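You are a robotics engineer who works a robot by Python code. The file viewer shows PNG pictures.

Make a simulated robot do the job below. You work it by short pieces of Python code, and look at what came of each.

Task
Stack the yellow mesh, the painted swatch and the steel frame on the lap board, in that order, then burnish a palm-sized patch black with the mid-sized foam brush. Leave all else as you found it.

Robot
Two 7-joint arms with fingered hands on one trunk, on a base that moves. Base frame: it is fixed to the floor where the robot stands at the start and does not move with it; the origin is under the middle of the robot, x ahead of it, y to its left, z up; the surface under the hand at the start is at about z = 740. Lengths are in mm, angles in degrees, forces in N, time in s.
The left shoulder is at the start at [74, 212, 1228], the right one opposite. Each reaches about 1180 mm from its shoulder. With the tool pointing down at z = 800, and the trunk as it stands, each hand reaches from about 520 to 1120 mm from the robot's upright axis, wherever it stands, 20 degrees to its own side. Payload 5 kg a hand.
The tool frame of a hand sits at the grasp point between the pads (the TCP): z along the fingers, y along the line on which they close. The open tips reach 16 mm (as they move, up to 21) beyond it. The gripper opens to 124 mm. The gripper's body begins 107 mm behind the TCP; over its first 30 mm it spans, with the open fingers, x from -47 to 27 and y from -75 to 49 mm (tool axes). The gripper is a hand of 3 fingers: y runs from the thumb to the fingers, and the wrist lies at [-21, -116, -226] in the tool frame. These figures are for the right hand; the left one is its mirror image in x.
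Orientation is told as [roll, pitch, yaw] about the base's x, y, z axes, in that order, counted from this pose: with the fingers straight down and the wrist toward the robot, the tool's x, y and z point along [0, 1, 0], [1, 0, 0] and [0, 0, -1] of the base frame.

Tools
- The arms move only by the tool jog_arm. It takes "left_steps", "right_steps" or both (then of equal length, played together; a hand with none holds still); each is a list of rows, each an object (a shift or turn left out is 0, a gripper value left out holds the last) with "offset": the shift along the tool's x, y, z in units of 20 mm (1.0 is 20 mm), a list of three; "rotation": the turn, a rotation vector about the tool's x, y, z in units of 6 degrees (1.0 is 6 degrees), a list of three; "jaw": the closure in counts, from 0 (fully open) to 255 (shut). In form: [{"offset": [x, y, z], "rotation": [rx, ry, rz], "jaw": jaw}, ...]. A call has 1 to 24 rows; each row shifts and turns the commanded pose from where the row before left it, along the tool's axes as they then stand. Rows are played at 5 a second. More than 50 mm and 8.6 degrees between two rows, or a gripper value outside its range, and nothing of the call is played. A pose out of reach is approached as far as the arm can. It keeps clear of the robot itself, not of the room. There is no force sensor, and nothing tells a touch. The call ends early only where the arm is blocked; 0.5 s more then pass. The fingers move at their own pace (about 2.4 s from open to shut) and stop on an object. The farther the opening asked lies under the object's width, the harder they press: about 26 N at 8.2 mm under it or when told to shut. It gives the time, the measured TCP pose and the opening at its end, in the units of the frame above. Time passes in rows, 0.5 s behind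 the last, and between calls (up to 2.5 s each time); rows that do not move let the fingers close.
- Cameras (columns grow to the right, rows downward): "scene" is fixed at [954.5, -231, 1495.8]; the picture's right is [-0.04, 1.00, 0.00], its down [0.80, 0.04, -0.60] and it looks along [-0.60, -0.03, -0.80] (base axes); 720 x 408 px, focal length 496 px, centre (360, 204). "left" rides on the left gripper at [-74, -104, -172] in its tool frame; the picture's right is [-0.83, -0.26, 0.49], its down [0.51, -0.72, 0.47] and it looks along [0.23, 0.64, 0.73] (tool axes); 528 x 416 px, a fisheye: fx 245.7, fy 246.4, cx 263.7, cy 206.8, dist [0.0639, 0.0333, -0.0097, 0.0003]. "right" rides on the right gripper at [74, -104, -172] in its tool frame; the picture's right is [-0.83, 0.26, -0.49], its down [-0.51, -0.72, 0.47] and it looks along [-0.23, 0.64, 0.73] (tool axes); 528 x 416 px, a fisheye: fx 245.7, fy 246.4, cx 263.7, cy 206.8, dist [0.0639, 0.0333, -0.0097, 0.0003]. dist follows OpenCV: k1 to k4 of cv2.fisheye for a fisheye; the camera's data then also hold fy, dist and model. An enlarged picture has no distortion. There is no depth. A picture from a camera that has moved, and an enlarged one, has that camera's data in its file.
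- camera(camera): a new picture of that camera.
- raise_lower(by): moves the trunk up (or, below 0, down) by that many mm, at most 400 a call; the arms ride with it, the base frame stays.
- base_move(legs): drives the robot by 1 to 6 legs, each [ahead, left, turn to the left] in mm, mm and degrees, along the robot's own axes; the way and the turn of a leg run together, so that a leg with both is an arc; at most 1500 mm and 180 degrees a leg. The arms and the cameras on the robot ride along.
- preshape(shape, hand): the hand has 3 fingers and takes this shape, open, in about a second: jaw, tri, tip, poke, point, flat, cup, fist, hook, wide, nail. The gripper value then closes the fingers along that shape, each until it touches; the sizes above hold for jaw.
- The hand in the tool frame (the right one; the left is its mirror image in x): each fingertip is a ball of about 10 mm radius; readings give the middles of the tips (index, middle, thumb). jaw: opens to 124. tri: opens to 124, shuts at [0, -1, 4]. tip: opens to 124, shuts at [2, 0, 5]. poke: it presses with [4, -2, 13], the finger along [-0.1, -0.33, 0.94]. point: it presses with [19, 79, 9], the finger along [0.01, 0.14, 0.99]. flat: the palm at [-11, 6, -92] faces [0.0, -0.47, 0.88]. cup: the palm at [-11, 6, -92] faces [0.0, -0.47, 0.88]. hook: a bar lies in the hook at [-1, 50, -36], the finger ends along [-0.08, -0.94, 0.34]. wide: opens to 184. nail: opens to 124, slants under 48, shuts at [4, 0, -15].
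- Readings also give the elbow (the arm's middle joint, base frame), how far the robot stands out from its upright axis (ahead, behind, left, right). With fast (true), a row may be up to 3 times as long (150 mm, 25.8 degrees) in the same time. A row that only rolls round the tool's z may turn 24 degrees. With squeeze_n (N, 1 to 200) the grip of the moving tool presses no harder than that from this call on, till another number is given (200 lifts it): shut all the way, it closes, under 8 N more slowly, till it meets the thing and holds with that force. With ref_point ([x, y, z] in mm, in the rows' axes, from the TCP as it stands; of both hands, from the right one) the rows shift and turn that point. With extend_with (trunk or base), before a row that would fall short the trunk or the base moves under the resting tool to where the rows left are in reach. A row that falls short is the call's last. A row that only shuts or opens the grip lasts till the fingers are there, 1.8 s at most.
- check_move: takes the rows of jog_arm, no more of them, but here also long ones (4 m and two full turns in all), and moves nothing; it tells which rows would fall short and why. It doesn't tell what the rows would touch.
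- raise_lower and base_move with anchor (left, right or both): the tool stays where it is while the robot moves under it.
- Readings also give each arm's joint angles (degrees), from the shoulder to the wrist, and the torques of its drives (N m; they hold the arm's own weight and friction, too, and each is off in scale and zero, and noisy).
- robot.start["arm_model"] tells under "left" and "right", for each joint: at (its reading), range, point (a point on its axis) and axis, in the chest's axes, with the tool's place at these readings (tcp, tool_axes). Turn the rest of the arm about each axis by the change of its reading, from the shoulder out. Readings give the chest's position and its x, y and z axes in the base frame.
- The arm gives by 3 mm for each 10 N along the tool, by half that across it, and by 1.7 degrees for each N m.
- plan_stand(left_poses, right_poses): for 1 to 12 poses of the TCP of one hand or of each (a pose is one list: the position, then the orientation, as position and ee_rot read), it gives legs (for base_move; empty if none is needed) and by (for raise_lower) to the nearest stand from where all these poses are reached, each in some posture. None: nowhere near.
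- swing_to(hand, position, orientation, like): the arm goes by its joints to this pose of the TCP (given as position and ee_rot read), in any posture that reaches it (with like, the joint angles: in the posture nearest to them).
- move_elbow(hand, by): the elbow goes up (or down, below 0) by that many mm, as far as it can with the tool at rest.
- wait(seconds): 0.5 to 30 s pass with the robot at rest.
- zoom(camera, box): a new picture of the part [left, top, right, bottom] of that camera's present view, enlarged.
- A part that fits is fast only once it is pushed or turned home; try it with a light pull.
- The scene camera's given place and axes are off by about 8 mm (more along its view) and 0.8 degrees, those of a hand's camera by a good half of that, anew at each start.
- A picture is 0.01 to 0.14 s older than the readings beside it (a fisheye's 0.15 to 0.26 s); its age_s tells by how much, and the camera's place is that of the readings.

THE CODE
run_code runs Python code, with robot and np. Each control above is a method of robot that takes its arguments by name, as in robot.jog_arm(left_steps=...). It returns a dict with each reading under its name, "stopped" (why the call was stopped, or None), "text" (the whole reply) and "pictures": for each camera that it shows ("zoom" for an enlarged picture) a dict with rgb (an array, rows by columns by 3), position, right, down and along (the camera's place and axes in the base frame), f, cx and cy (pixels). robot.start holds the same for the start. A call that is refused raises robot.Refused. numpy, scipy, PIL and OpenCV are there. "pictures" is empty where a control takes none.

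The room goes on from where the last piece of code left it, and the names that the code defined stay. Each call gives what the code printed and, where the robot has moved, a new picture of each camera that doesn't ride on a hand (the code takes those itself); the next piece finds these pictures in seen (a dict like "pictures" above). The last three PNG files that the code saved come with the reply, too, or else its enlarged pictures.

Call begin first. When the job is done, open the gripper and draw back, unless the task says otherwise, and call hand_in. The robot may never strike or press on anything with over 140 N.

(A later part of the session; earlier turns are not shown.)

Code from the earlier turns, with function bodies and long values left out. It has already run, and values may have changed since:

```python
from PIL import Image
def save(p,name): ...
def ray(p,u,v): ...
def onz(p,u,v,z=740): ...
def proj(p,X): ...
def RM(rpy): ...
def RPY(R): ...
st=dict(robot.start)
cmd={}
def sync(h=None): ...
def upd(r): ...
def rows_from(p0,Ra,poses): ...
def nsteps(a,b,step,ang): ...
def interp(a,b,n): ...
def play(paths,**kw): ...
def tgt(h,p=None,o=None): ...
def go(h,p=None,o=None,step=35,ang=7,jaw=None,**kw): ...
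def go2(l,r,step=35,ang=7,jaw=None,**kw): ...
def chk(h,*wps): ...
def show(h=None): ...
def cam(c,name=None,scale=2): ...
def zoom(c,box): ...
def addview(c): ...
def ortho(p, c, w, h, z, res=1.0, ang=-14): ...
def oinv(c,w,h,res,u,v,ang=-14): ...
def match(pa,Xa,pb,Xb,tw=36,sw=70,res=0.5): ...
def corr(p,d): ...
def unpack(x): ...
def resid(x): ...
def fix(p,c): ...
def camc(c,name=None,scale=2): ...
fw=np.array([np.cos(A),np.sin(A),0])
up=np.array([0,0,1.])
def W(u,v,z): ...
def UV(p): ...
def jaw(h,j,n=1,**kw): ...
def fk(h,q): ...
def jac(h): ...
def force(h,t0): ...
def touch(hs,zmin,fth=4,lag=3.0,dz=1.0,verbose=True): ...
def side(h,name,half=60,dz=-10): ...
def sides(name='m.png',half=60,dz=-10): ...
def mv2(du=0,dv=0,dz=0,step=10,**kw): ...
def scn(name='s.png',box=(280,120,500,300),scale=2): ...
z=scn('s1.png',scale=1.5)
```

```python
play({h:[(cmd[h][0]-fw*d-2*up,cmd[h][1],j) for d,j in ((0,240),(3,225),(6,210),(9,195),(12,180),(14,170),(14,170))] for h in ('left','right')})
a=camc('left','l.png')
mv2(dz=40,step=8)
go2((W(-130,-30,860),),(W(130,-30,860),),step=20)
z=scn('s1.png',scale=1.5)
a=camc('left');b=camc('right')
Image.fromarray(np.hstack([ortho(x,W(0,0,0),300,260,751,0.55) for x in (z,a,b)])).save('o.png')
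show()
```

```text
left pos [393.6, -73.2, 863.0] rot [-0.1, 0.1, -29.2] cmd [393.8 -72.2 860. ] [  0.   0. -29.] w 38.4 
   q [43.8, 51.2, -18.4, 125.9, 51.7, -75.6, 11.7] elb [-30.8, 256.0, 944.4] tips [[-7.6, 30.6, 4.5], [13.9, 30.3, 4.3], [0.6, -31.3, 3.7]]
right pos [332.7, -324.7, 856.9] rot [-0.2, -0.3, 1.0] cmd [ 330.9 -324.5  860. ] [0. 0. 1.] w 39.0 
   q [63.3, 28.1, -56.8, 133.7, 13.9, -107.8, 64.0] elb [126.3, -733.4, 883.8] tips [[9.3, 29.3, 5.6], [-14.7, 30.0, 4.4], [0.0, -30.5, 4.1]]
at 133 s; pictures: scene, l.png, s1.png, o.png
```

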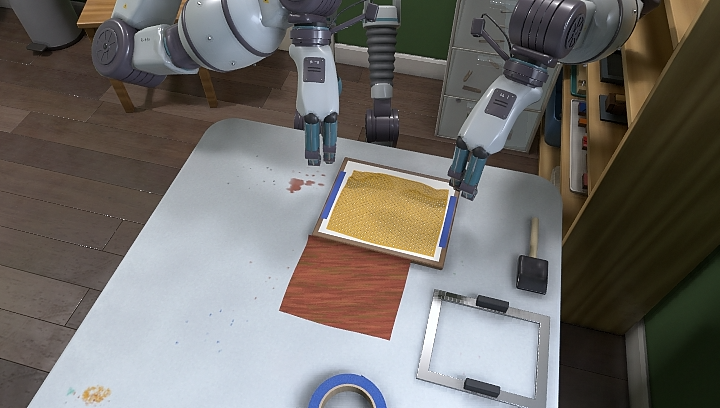

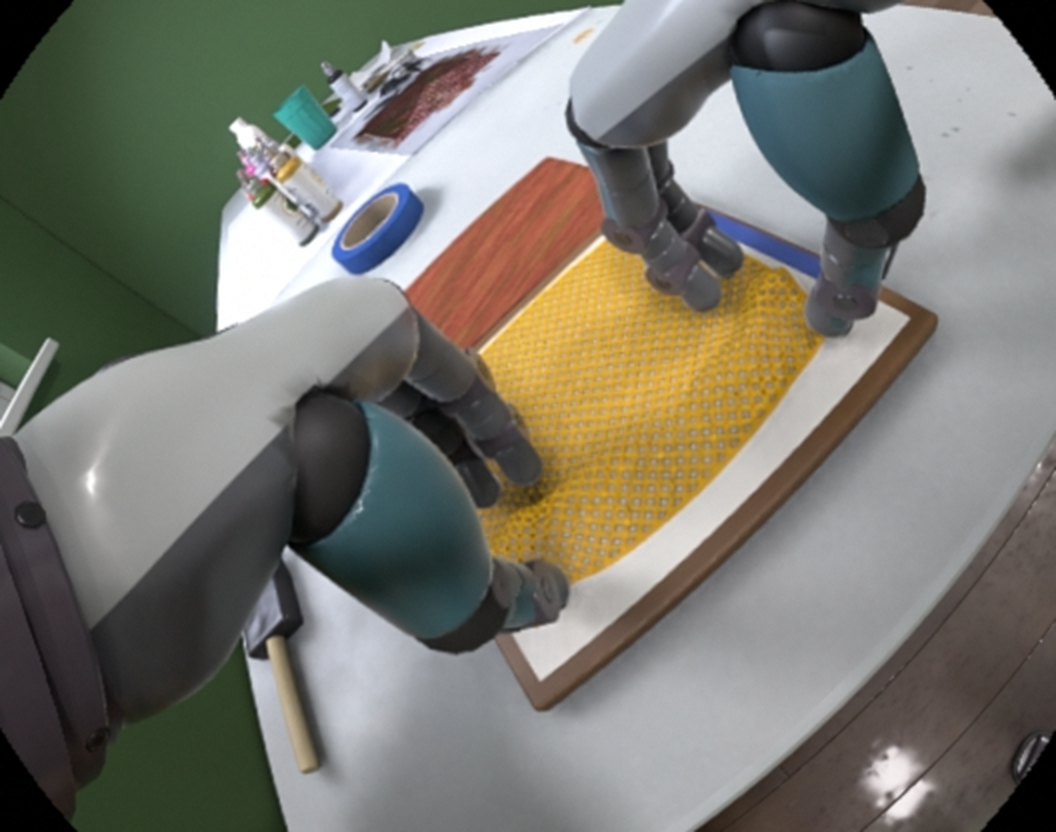

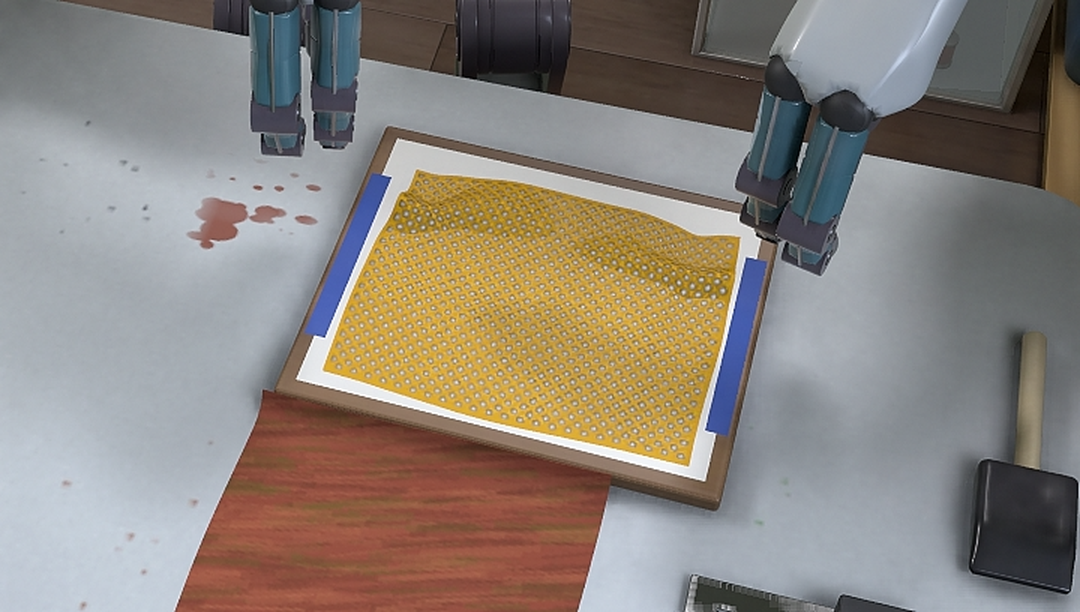

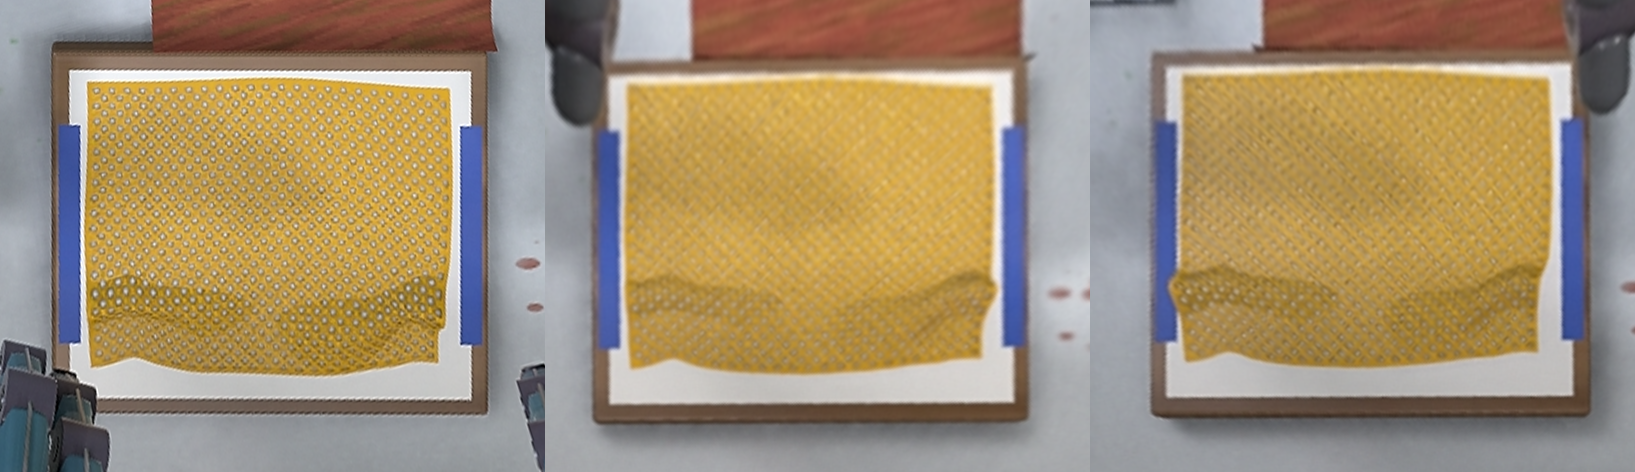

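```python
upd(robot.move_elbow(hand='left',by=-80));show('left')
go2((W(-76,-35,800),),(W(76,-36,803),),step=15,jaw=178)
go2((W(-76,-35,772),),(W(76,-36,778),),step=7)
T0=touch(['left','right'],760,fth=3.5,lag=3.0)
show();print(UV(st['left_position']),UV(st['right_position']))
a=camc('left','l.png')
```

```text
left pos [394.1, -72.6, 862.0] rot [-0.2, -0.2, -29.2] cmd [393.8 -72.2 860. ] [  0.   0. -29.] w 38.3 
   q [39.2, 37.1, -6.5, 125.9, 46.6, -87.1, 1.4] elb [-34.7, 171.0, 861.1] tips [[-7.6, 30.6, 4.5], [13.9, 30.3, 4.3], [0.6, -31.3, 3.7]]
 left cmd 771.0 z 772.2 lag -1.8 f [-0.5  0.6  0.3] w 37.0 | right cmd 777.0 z 774.6 lag 0.1 f [-0.6  0.3  0.6] w 37.7 |
 left cmd 770.0 z 771.5 lag -1.5 f [-0.1  0.2  0. ] w 37.0 | right cmd 776.0 z 773.9 lag 0.4 f [0.5 0.4 0. ] w 37.7 |
 left cmd 769.0 z 771.1 lag -0.9 f [-0.8  0.   1.3] w 37.0 | right cmd 775.0 z 772.0 lag -0.5 f [-1.5 -0.7  1.5] w 37.7 |
 left cmd 768.0 z 771.0 lag 0.0 f [-0.9  0.2  2.7] w 36.9 | right cmd 774.0 z 770.6 lag -0.9 f [-0.   0.1  1.1] w 37.6 |
 left cmd 767.0 z 770.8 lag 0.8 f [-1.   0.4  6.7] w 36.6 | right cmd 773.0 z 770.5 lag 0.0 f [ 0.9 -0.2  2.6] w 37.6 |
 left cmd 766.0 z 770.7 lag 1.7 f [-1.1  0.5  8.2] w 37.5 | right cmd 772.0 z 770.3 lag 0.8 f [-0.5 -0.5  4.1] w 37.3 |
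 left cmd 766.0 z 770.4 lag 1.4 f [1.6 0.1 6.6] w 39.5 | right cmd 771.0 z 770.5 lag 2.0 f [1.3 1.  6.4] w 37.1 |
left pos [376.5, -124.7, 770.4] rot [0.3, -0.3, -29.1] cmd [ 375.9 -123.4  766. ] [  0.   0. -29.] w 39.5 
   q [32.6, 32.7, -12.7, 124.6, 36.2, -79.1, 1.2] elb [-79.8, 139.0, 825.5] tips [[-8.6, 28.3, 5.0], [15.0, 28.0, 4.9], [0.3, -29.8, 3.3]]
right pos [339.7, -270.0, 770.5] rot [-0.2, -0.7, 1.0] cmd [ 338.2 -270.6  771. ] [0. 0. 1.] w 37.1 
   q [60.4, 23.9, -64.1, 123.9, 5.5, -99.8, 66.7] elb [114.9, -696.2, 855.3] tips [[7.7, 27.9, 5.7], [-16.5, 29.6, 4.8], [0.9, -29.1, 3.0]]
[-74.9 -34.1 770.4] [ 75.  -34.7 770.5]
at 140 s; pictures: scene, l.png
```

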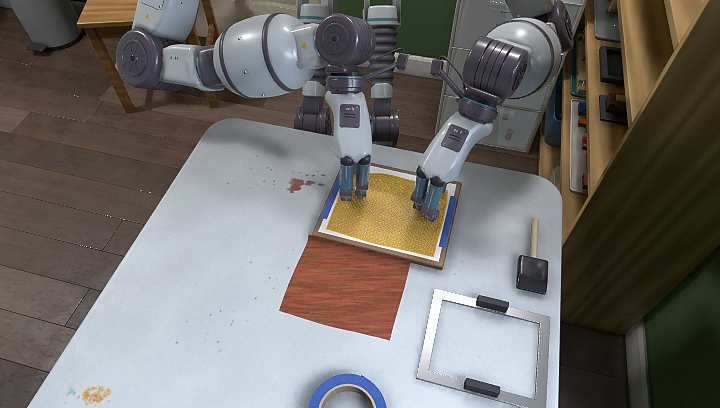

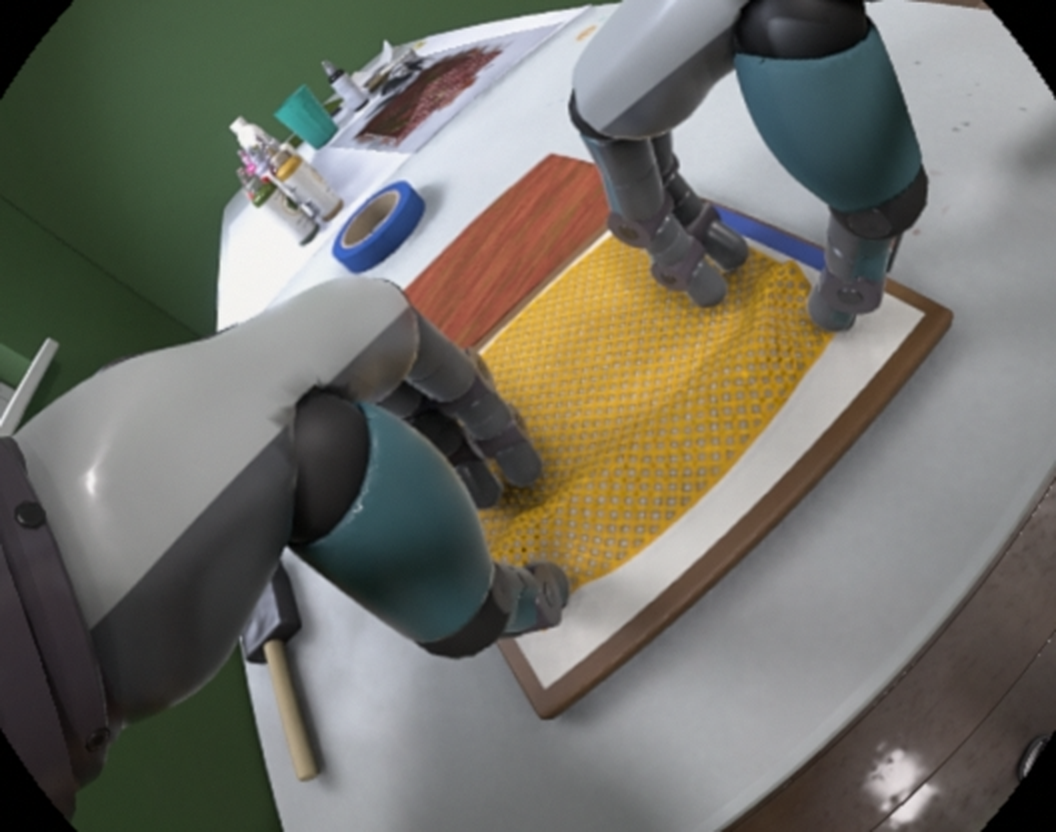

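```python
play({h:[(cmd[h][0]-fw*d,cmd[h][1],j) for d,j in ((1.5,170),(3,163),(4.5,156),(6,150),(7,146),(7,146),(7,146))] for h in ('left','right')})
show()
a=camc('left','l.png')
mv2(dz=30,step=6)
go2((W(-120,-10,850),),(W(130,-10,850),),step=20)
def top3(z0=751,name='o.png',c=(0,0),w=300,h=260,res=0.55):
    z=scn(None);a=camc('left');b=camc('right')
    Image.fromarray(np.hstack([ortho(x,W(*c,0),w,h,z0,res) for x in (z,a,b)])).save(name)
scn('s1.png',scale=1.5);top3();show()
```

```text
left pos [370.7, -123.7, 770.1] rot [0.2, -0.3, -29.1] cmd [ 369.1 -121.7  766. ] [  0.   0. -29.] w 42.9 
   q [31.7, 32.9, -12.4, 125.4, 36.3, -78.8, 1.3] elb [-84.3, 140.6, 823.8] tips [[-8.0, 29.1, 3.4], [15.3, 32.1, 3.2], [-1.5, -22.9, 1.7]]
right pos [335.3, -269.3, 770.2] rot [-0.2, -0.6, 0.9] cmd [ 331.4 -268.9  771. ] [0. 0. 1.] w 45.8 
   q [60.1, 23.8, -64.4, 124.4, 5.1, -100.3, 66.8] elb [113.3, -697.1, 855.3] tips [[7.8, 30.5, 3.6], [-15.6, 33.6, 3.9], [0.9, -26.7, 2.0]]
left pos [410.4, -87.4, 852.3] rot [0.1, 0.0, -29.3] cmd [410.8 -86.7 850. ] [  0.   0. -29.] w 52.3 
   q [41.4, 35.2, -9.1, 123.7, 44.4, -87.0, 1.3] elb [-19.5, 160.5, 853.1] tips [[-7.8, 35.6, 4.7], [15.1, 35.8, 4.8], [0.1, -38.1, 4.0]]
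right pos [353.7, -329.0, 847.3] rot [-0.3, -0.4, 1.0] cmd [ 350.3 -329.3  850. ] [0. 0. 1.] w 51.5 
   q [63.8, 28.9, -56.6, 130.9, 14.6, -104.7, 63.3] elb [128.0, -738.9, 886.5] tips [[8.4, 35.9, 4.6], [-15.7, 36.0, 5.2], [-0.4, -36.8, 3.6]]
at 145 s; pictures: scene, l.png, s1.png, o.png
```

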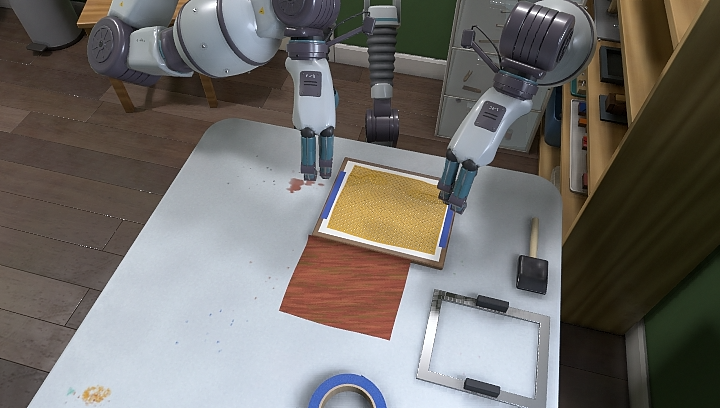

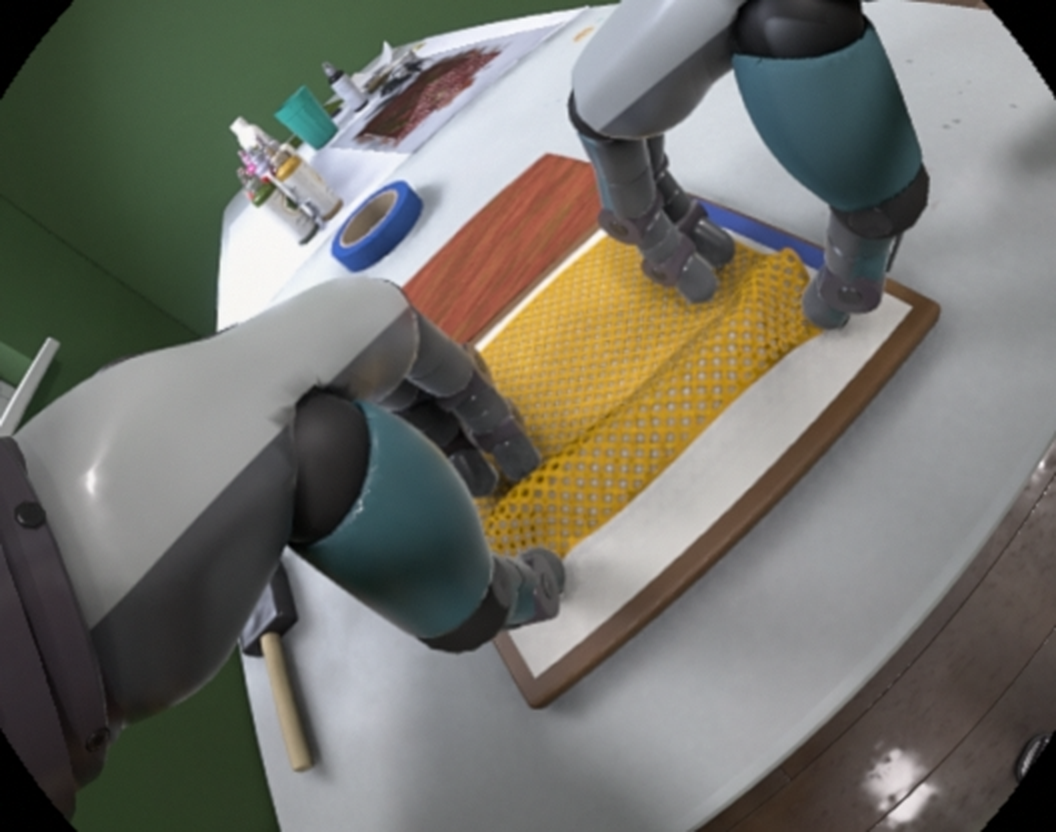

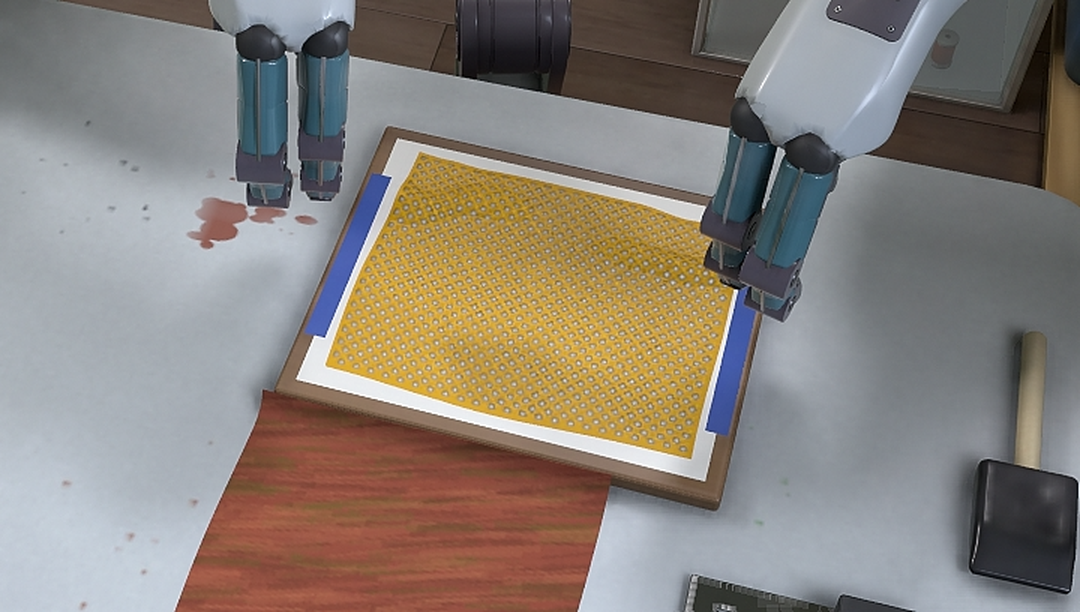

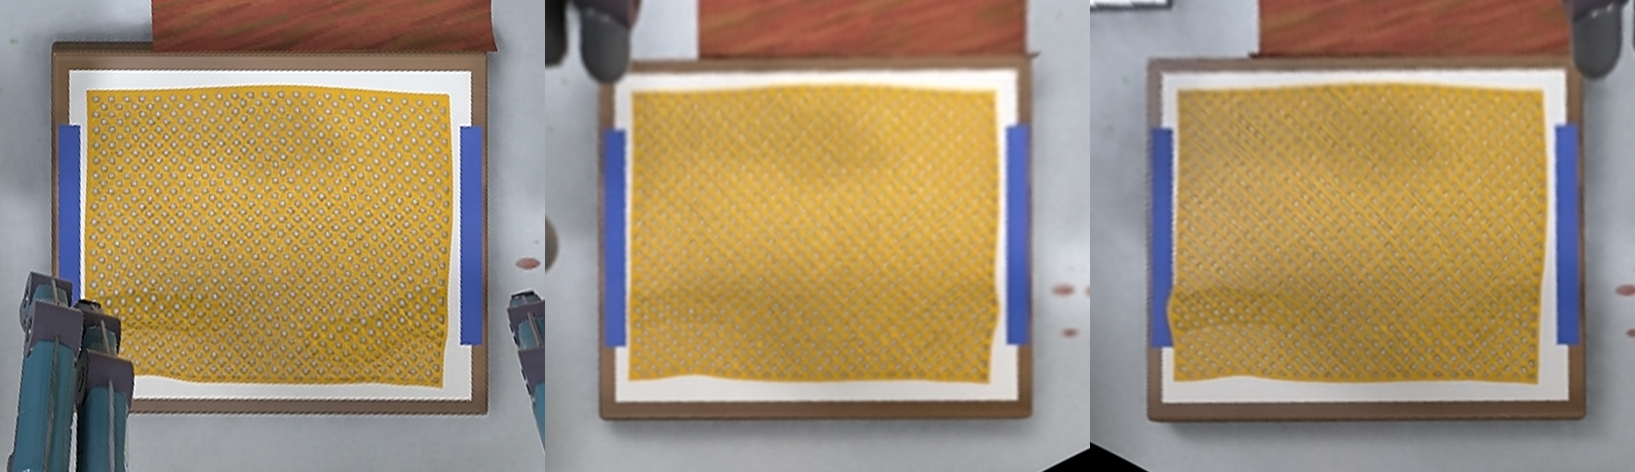

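```python
go2((W(-78,-37,800),),(W(76,-39,803),),step=15,jaw=152)
go2((W(-78,-37,772),),(W(76,-39,777),),step=7)
T0=touch(['left','right'],762,fth=2.5,lag=2.0)
play({h:[(cmd[h][0],cmd[h][1],j) for j in (145,138,132,132,132)] for h in ('left','right')})
show()
mv2(dz=6,step=1)
mv2(dz=30,step=8)
go2((W(-120,30,860),),(W(130,30,860),),step=20)
scn('s1.png',scale=1.5);top3();show()
```

```text
left cmd 771.0 z 773.1 lag 0.9 f [ 0.5  1.5 -0.5] w 50.5 | right cmd 776.0 z 771.4 lag -1.4 f [-0.9 -0.8  0.6] w 50.7 |
 left cmd 770.0 z 772.1 lag 0.9 f [0.2 1.1 0.1] w 50.5 | right cmd 775.0 z 772.6 lag 0.8 f [-0.8 -0.2  0.8] w 50.7 |
 left cmd 769.0 z 771.6 lag 1.4 f [-0.2  0.8  1.6] w 50.5 | right cmd 774.0 z 771.2 lag 0.4 f [-0.4 -0.   0.6] w 50.7 |
 left cmd 768.0 z 771.1 lag 1.9 f [1.1 0.9 2.1] w 50.6 | right cmd 773.0 z 771.0 lag 1.2 f [-0.6 -0.1  2.5] w 50.7 |
 left cmd 767.0 z 770.9 lag 2.7 f [1.1 1.6 4.7] w 50.9 | right cmd 772.0 z 770.7 lag 1.9 f [ 1.3 -0.5  4.4] w 50.3 |
left pos [374.9, -120.8, 770.8] rot [0.2, 0.0, -29.1] cmd [ 374.5 -121.   767. ] [  0.   0. -29.] w 60.3 
   q [32.4, 32.6, -12.3, 124.7, 36.4, -79.6, 0.9] elb [-80.8, 138.7, 824.0] tips [[-8.0, 40.1, 5.4], [14.8, 40.2, 5.1], [-0.1, -39.7, 3.9]]
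right pos [337.7, -270.5, 771.0] rot [-0.4, -0.5, 0.9] cmd [ 335.3 -269.9  772. ] [0. 0. 1.] w 59.9 
   q [60.3, 23.9, -64.3, 124.1, 5.4, -100.1, 66.7] elb [113.8, -696.7, 859.3] tips [[7.8, 39.0, 4.5], [-15.2, 38.9, 5.5], [-0.8, -40.9, 2.8]]
left pos [449.7, -95.9, 863.1] rot [0.1, 0.0, -29.1] cmd [449.6 -96.4 860. ] [  0.   0. -29.] w 58.7 
   q [47.3, 33.3, -11.9, 118.8, 43.7, -87.8, 0.7] elb [19.4, 147.4, 857.2] tips [[-9.2, 38.7, 4.9], [15.3, 40.2, 4.4], [0.2, -39.6, 3.9]]
right pos [391.6, -339.2, 858.7] rot [-0.3, -0.3, 0.9] cmd [ 389.2 -339.   860. ] [0. 0. 1.] w 59.3 
   q [65.9, 29.1, -54.0, 127.2, 17.5, -102.5, 60.7] elb [144.0, -740.6, 898.9] tips [[7.8, 39.0, 4.5], [-16.3, 39.5, 5.2], [-0.8, -40.9, 2.8]]
at 157 s; pictures: scene, s1.png, o.png
```

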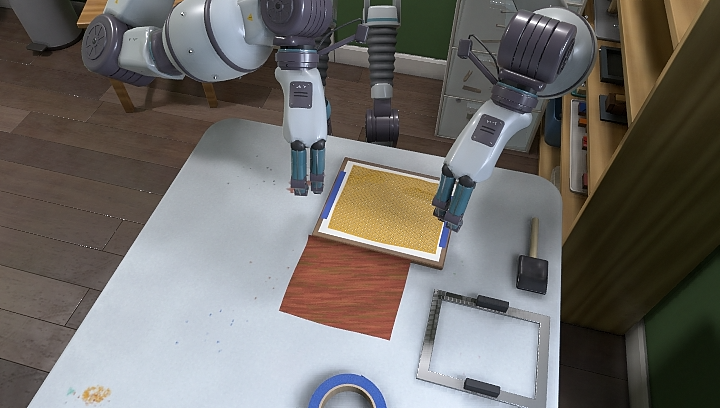

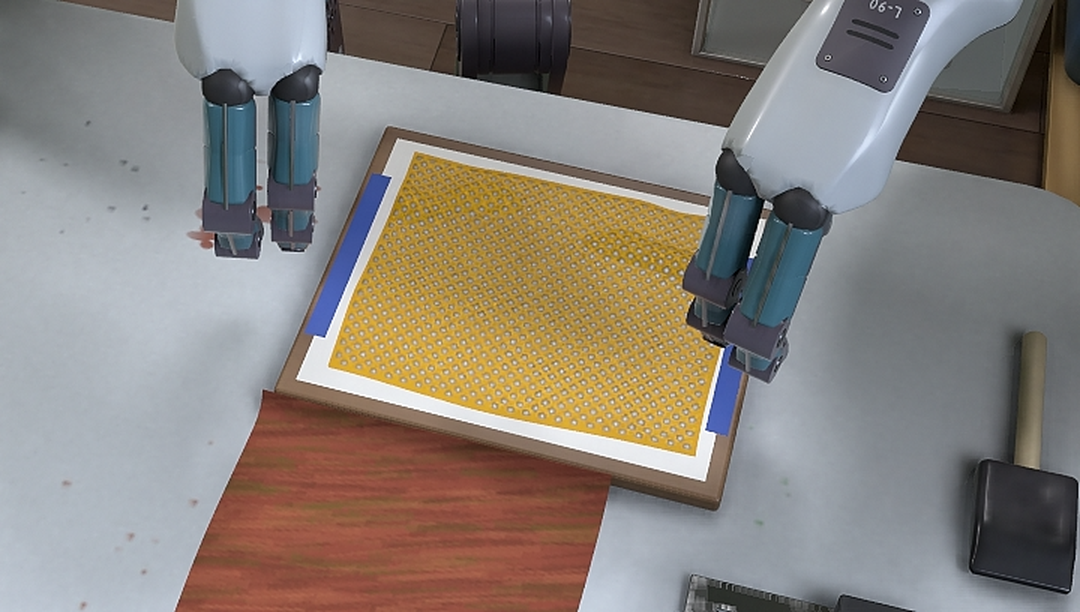

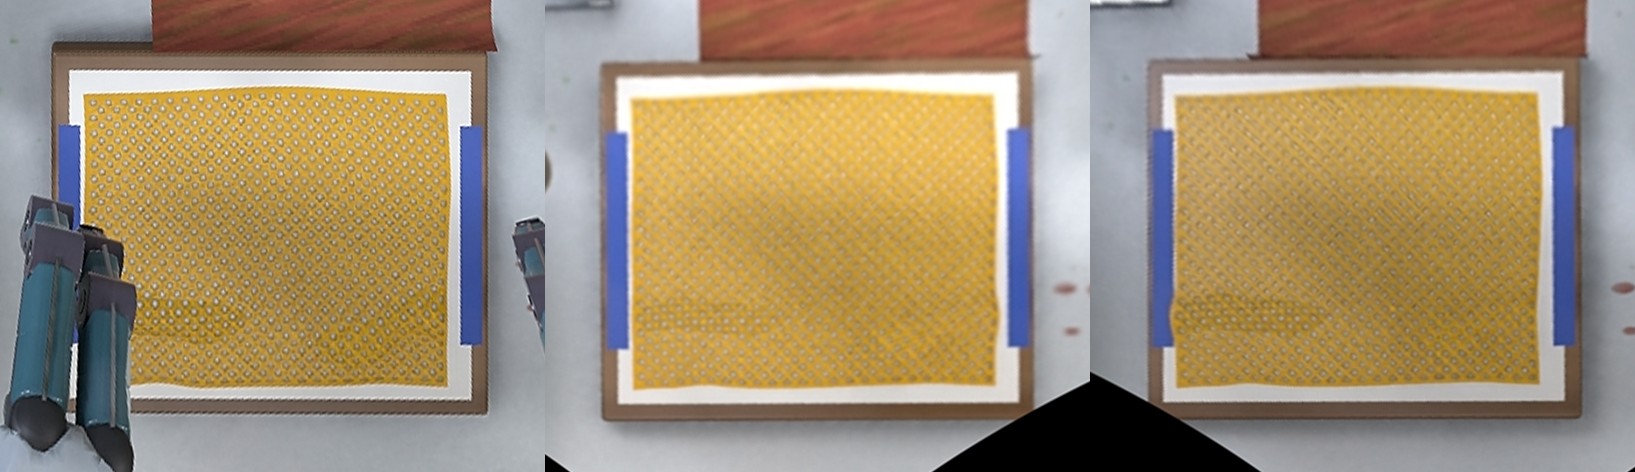

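```python
go2((W(-60,207,850),),(W(120,207,852),),step=25,jaw=170)
top3(741,c=(30,170),w=260,h=220,res=0.48)
go2((W(-43,207,775),),(W(101,205,778),),step=12)
show();print(UV(st['left_position']),UV(st['right_position']))
a=camc('left','l.png');b=camc('right','r.png')
```

```text
left pos [603.3, -215.0, 777.5] rot [0.1, 0.0, -29.1] cmd [ 602.8 -214.   775. ] [  0.   0. -29.] w 41.3 
   q [60.4, 18.6, -25.0, 91.4, 32.5, -76.2, -3.0] elb [129.0, 24.5, 859.8] tips [[-8.5, 30.8, 5.0], [14.9, 31.7, 4.9], [-0.8, -31.8, 4.4]]
right pos [568.5, -352.3, 775.3] rot [-0.3, -0.4, 1.0] cmd [ 566.  -353.2  778. ] [0. 0. 1.] w 42.4 
   q [70.4, 24.9, -53.3, 98.5, 19.1, -81.4, 51.4] elb [177.6, -707.8, 911.4] tips [[8.3, 30.6, 5.1], [-15.7, 29.9, 4.7], [-0.3, -30.6, 2.9]]
[-42.1 207.8 777.5] [ 99.5 207.2 775.3]
at 162 s; pictures: scene, o.png, l.png, r.png
```

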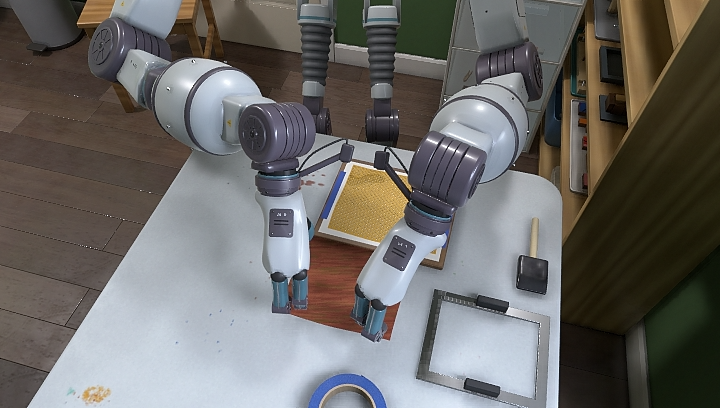

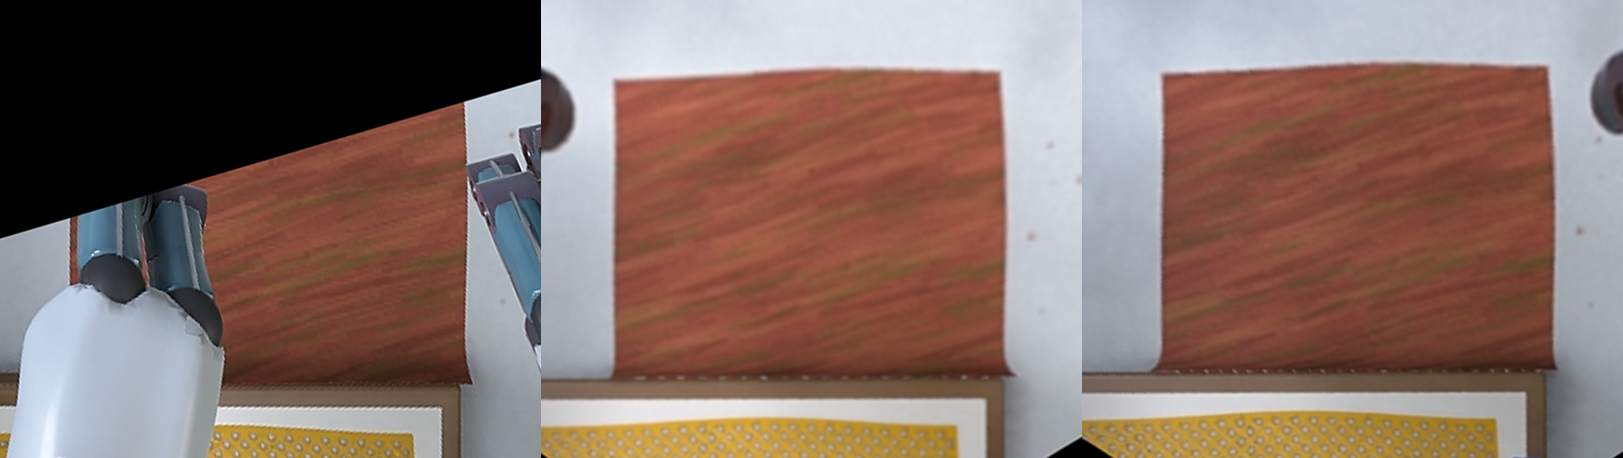

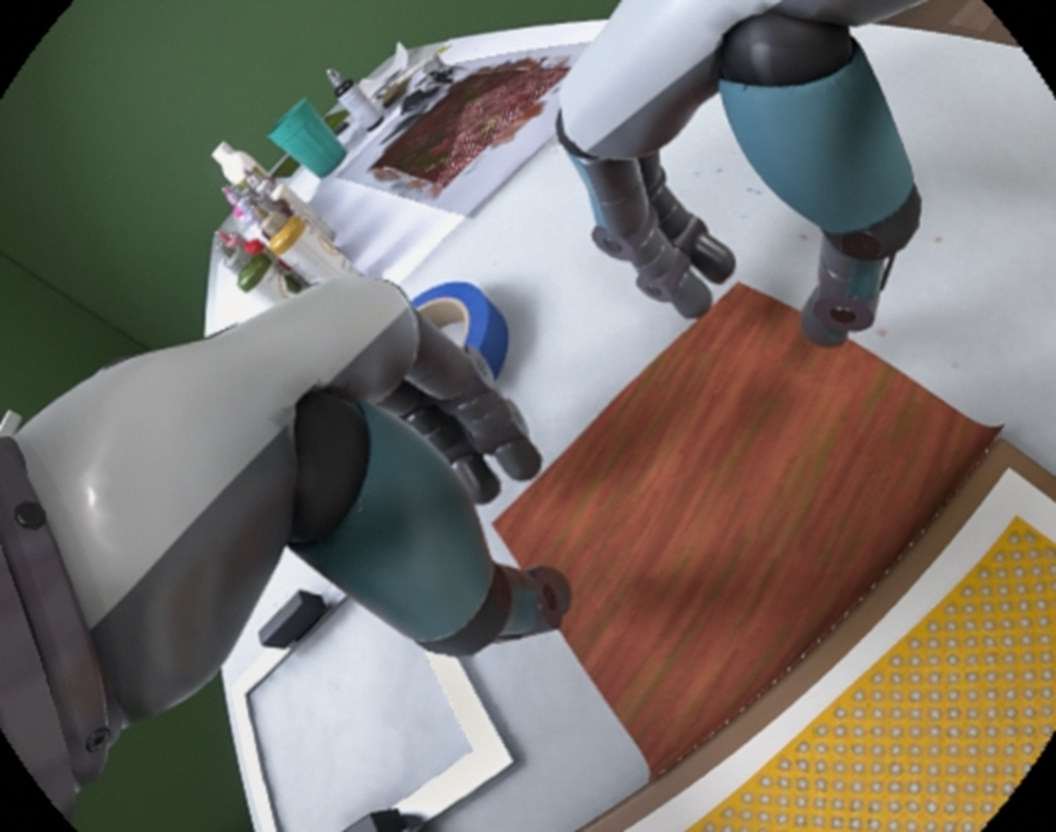

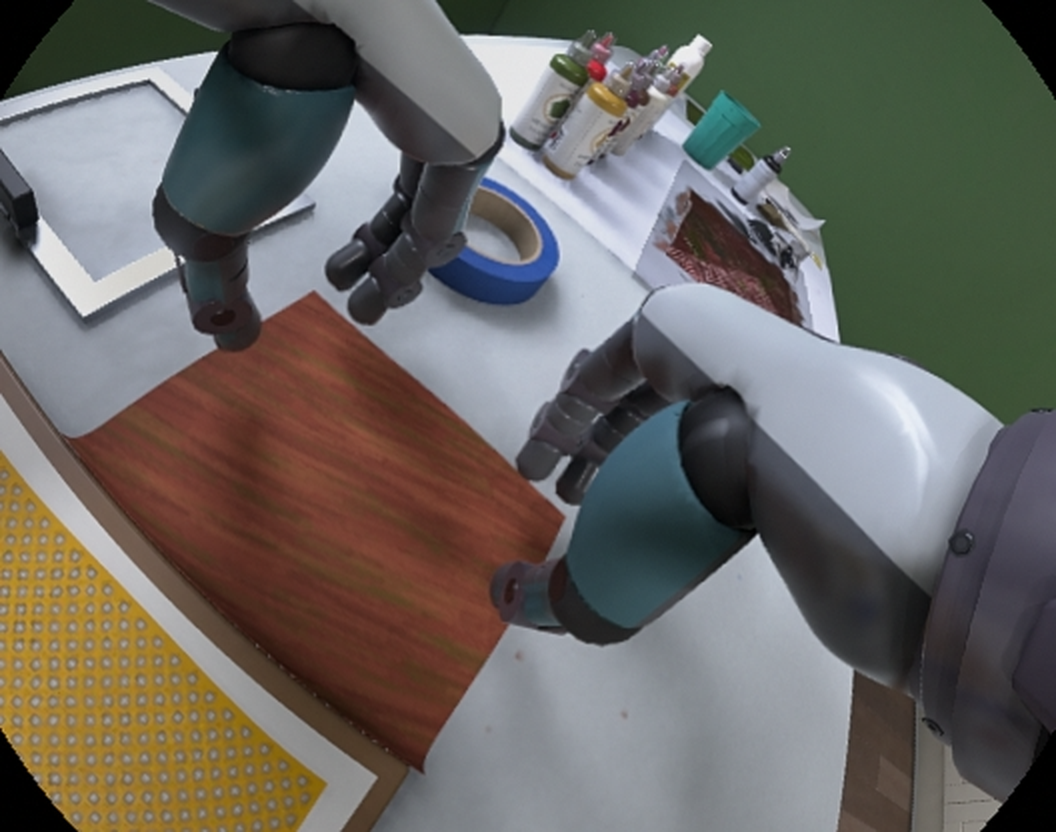

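```python
go2((W(-42,198,759),),(W(102,196,764),),step=6)
T0=touch(['left','right'],748,fth=4,lag=3.5)
print(UV(st['left_position']),UV(st['right_position']))
sides('m0.png')
play({h:[(cmd[h][0],cmd[h][1],j) for j in (185,200,215,230,245,255,255,255)] for h in ('left','right')})
show();print({h:force(h,T0[h]) for h in T0})
sides()
a=camc('left','l.png')
```

```text
left cmd 758.0 z 761.0 lag -0.3 f [-2.2  1.7  1. ] w 41.3 | right cmd 763.0 z 763.6 lag 0.8 f [-1.1 -0.4  0.8] w 42.4 |
 left cmd 757.0 z 760.0 lag -0.3 f [-2.1  1.5  0.7] w 41.3 | right cmd 762.0 z 759.9 lag -1.9 f [-1.7 -1.6  2. ] w 42.4 |
 left cmd 756.0 z 758.4 lag -0.9 f [-1.6  1.1  0.4] w 41.3 | right cmd 761.0 z 759.8 lag -1.0 f [-2.5 -1.   2. ] w 42.4 |
 left cmd 755.0 z 757.2 lag -1.1 f [-1.8  1.6  0.4] w 41.3 | right cmd 760.0 z 758.9 lag -0.9 f [-0.8 -0.5  1. ] w 42.4 |
 left cmd 754.0 z 756.4 lag -0.9 f [-0.9  1.2  0. ] w 41.3 | right cmd 759.0 z 757.2 lag -1.6 f [-1.3 -1.   1.6] w 42.4 |
 left cmd 753.0 z 756.2 lag -0.1 f [-0.4  0.5  1.6] w 41.3 | right cmd 758.0 z 757.6 lag -0.2 f [-0.6 -0.8  0.7] w 42.4 |
 left cmd 752.0 z 756.2 lag 0.9 f [-1.2  0.8  2.5] w 41.3 | right cmd 757.0 z 754.8 lag -2.0 f [-2.  -1.4  1.9] w 42.4 |
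 left cmd 751.0 z 756.1 lag 1.8 f [-1.7  1.6  6.2] w 41.6 | right cmd 756.0 z 754.8 lag -1.0 f [ 0.6 -0.4  1.5] w 42.4 |
 left cmd 751.0 z 756.1 lag 1.8 f [-0.9  1.7  6.1] w 41.7 | right cmd 755.0 z 755.2 lag 0.4 f [-2.7 -1.9  6.2] w 41.0 |
 left cmd 751.0 z 756.1 lag 1.8 f [0.6 1.4 5.1] w 42.0 | right cmd 754.0 z 755.2 lag 1.4 f [-1.5 -1.5  8.9] w 40.9 |
[-41.3 199.1 756.1] [101.6 198.2 755.2]
left pos [594.4, -213.5, 755.9] rot [0.1, -0.1, -29.1] cmd [ 593.8 -212.7  751. ] [  0.   0. -29.] w 4.3 
   q [58.5, 18.8, -25.1, 91.4, 32.1, -74.2, -3.3] elb [115.5, 29.5, 851.7] tips [[-9.3, 10.8, 4.1], [15.9, 7.4, 1.3], [0.4, -0.8, -0.4]]
right pos [560.1, -351.4, 753.7] rot [-0.3, -0.6, 0.9] cmd [ 557. -352.  754.] [0. 0. 1.] w 4.9 
   q [68.6, 25.0, -53.7, 98.4, 17.4, -79.9, 52.1] elb [164.7, -713.2, 903.7] tips [[9.8, 9.5, 2.6], [-15.2, 6.1, 2.3], [1.2, 0.8, -1.1]]
{'left': array([0.3, 0.5, 2.7]), 'right': array([ 0.6, -0.4,  4. ])}
at 172 s; pictures: scene, m0.png, m.png, l.png
```

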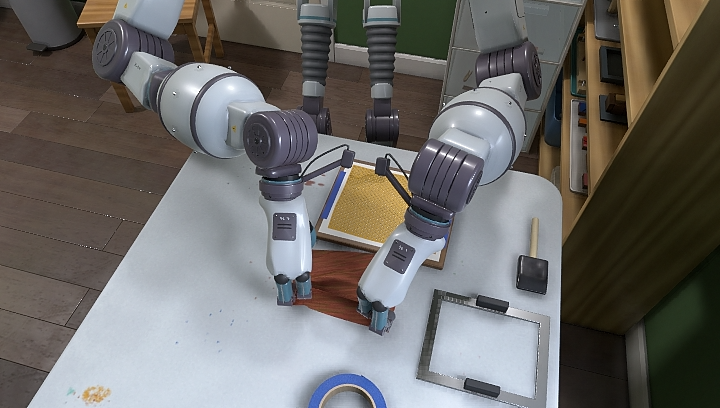

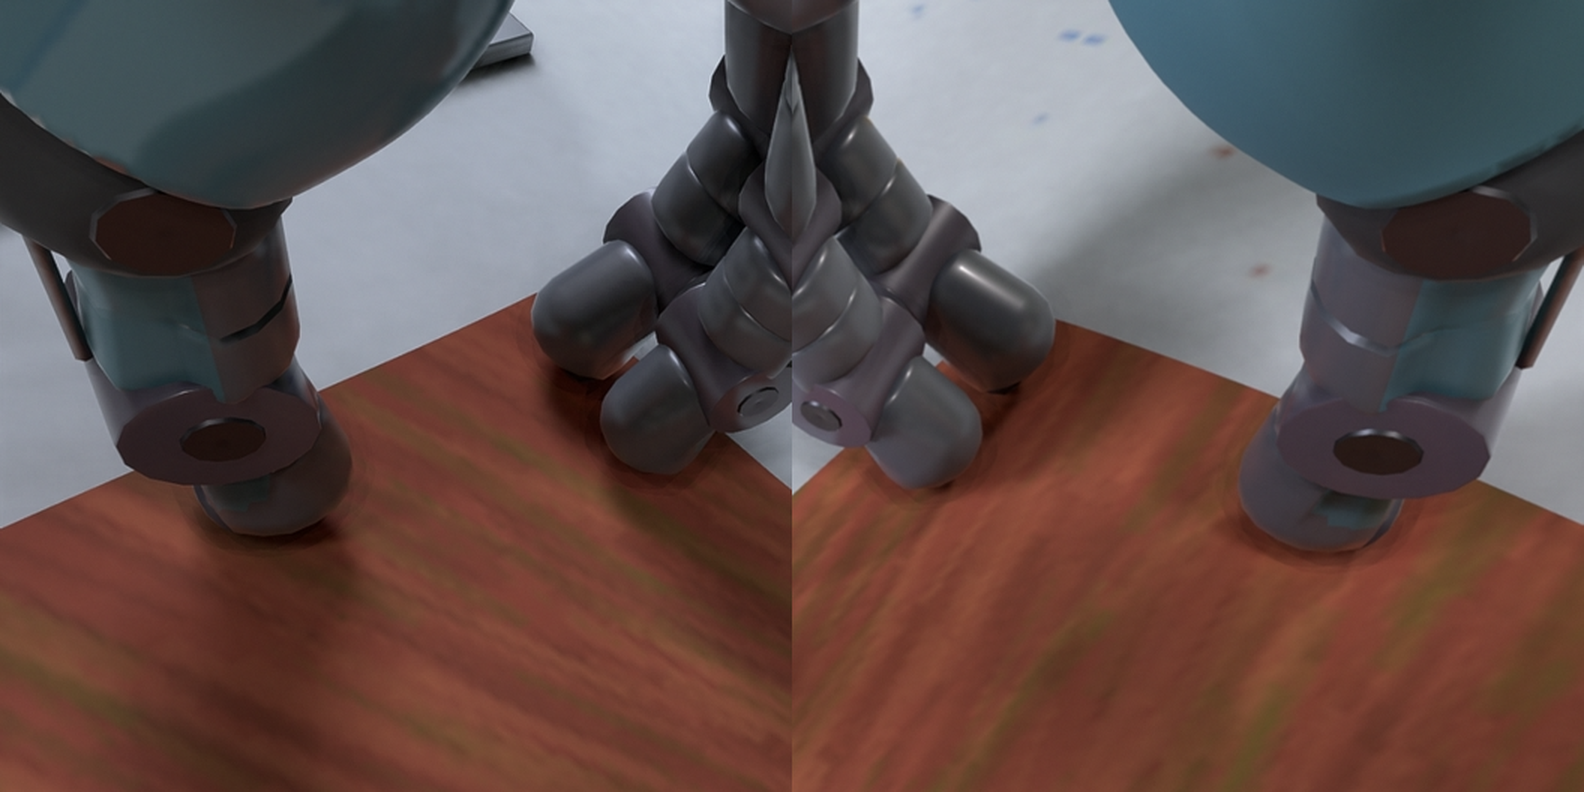

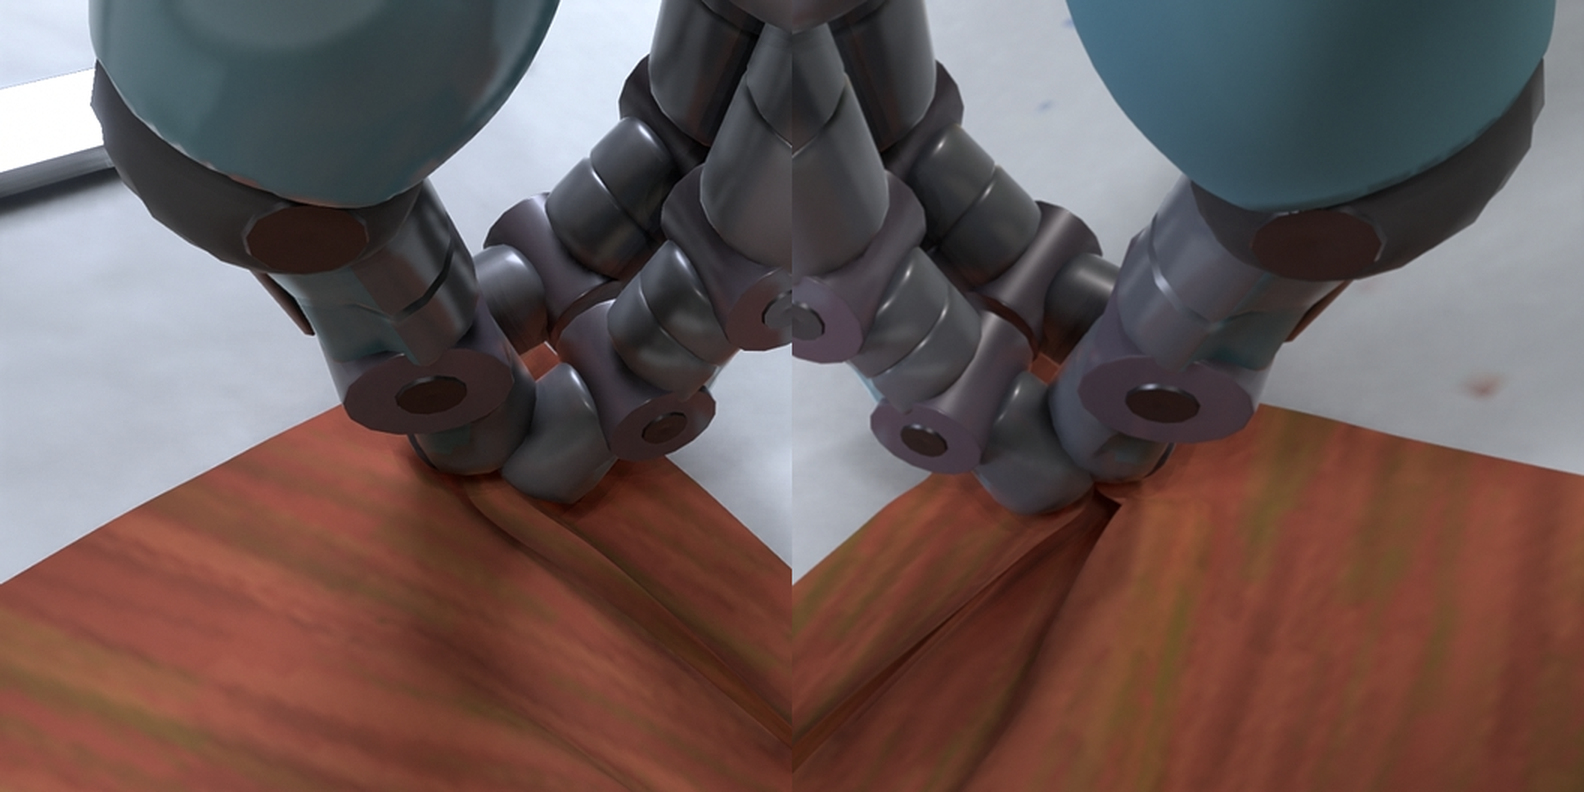

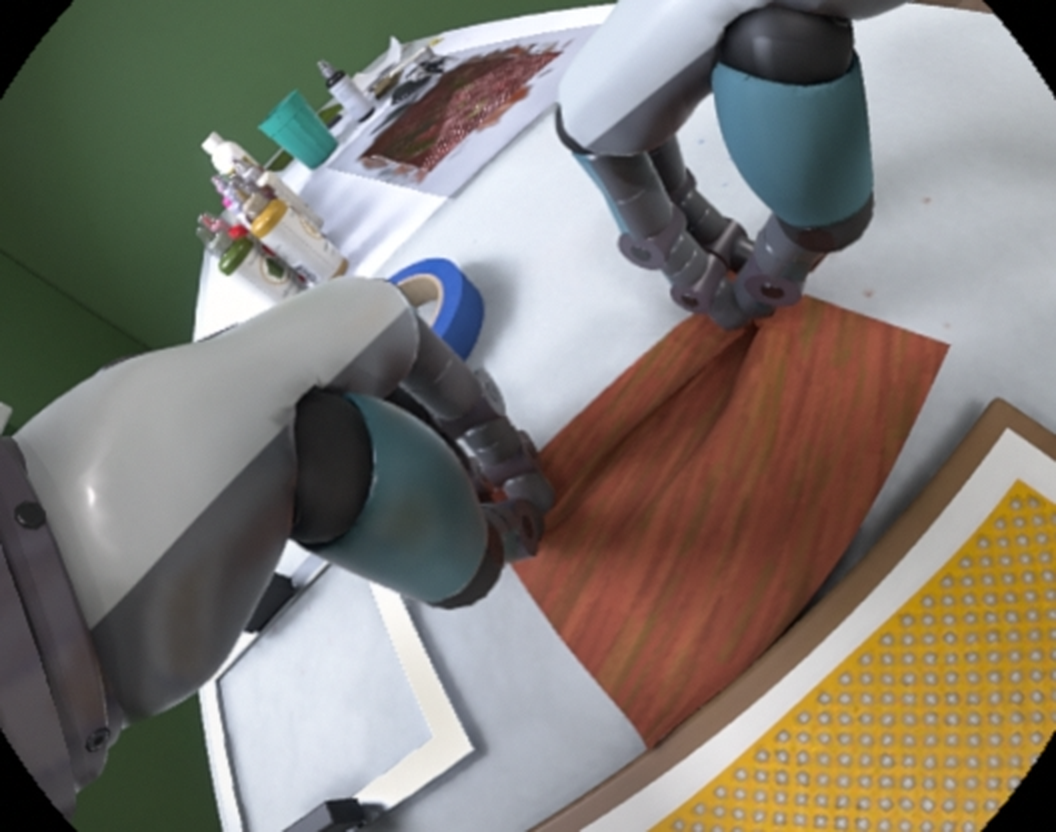

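```python
mv2(dz=24,step=4)
show()
sides(half=80,dz=-15)
a=camc('left','l.png');b=camc('right','r.png')
```

```text
left pos [594.0, -211.9, 778.8] rot [0.1, 0.0, -29.1] cmd [ 593.8 -212.7  775. ] [  0.   0. -29.] w 0.0 
   q [59.6, 19.1, -24.8, 92.9, 32.6, -76.6, -2.6] elb [121.4, 32.0, 854.4] tips [[-11.0, 6.9, 4.6], [15.6, 4.8, 3.0], [1.1, -1.8, 2.1]]
right pos [560.2, -352.1, 776.2] rot [-0.3, -0.5, 1.0] cmd [ 557. -352.  778.] [0. 0. 1.] w 0.0 
   q [69.5, 25.1, -52.8, 99.9, 18.5, -82.2, 51.5] elb [170.8, -711.5, 910.2] tips [[8.4, 9.6, 3.6], [-15.5, 1.7, 0.8], [0.4, 2.7, 0.1]]
at 174 s; pictures: scene, m.png, l.png, r.png
```

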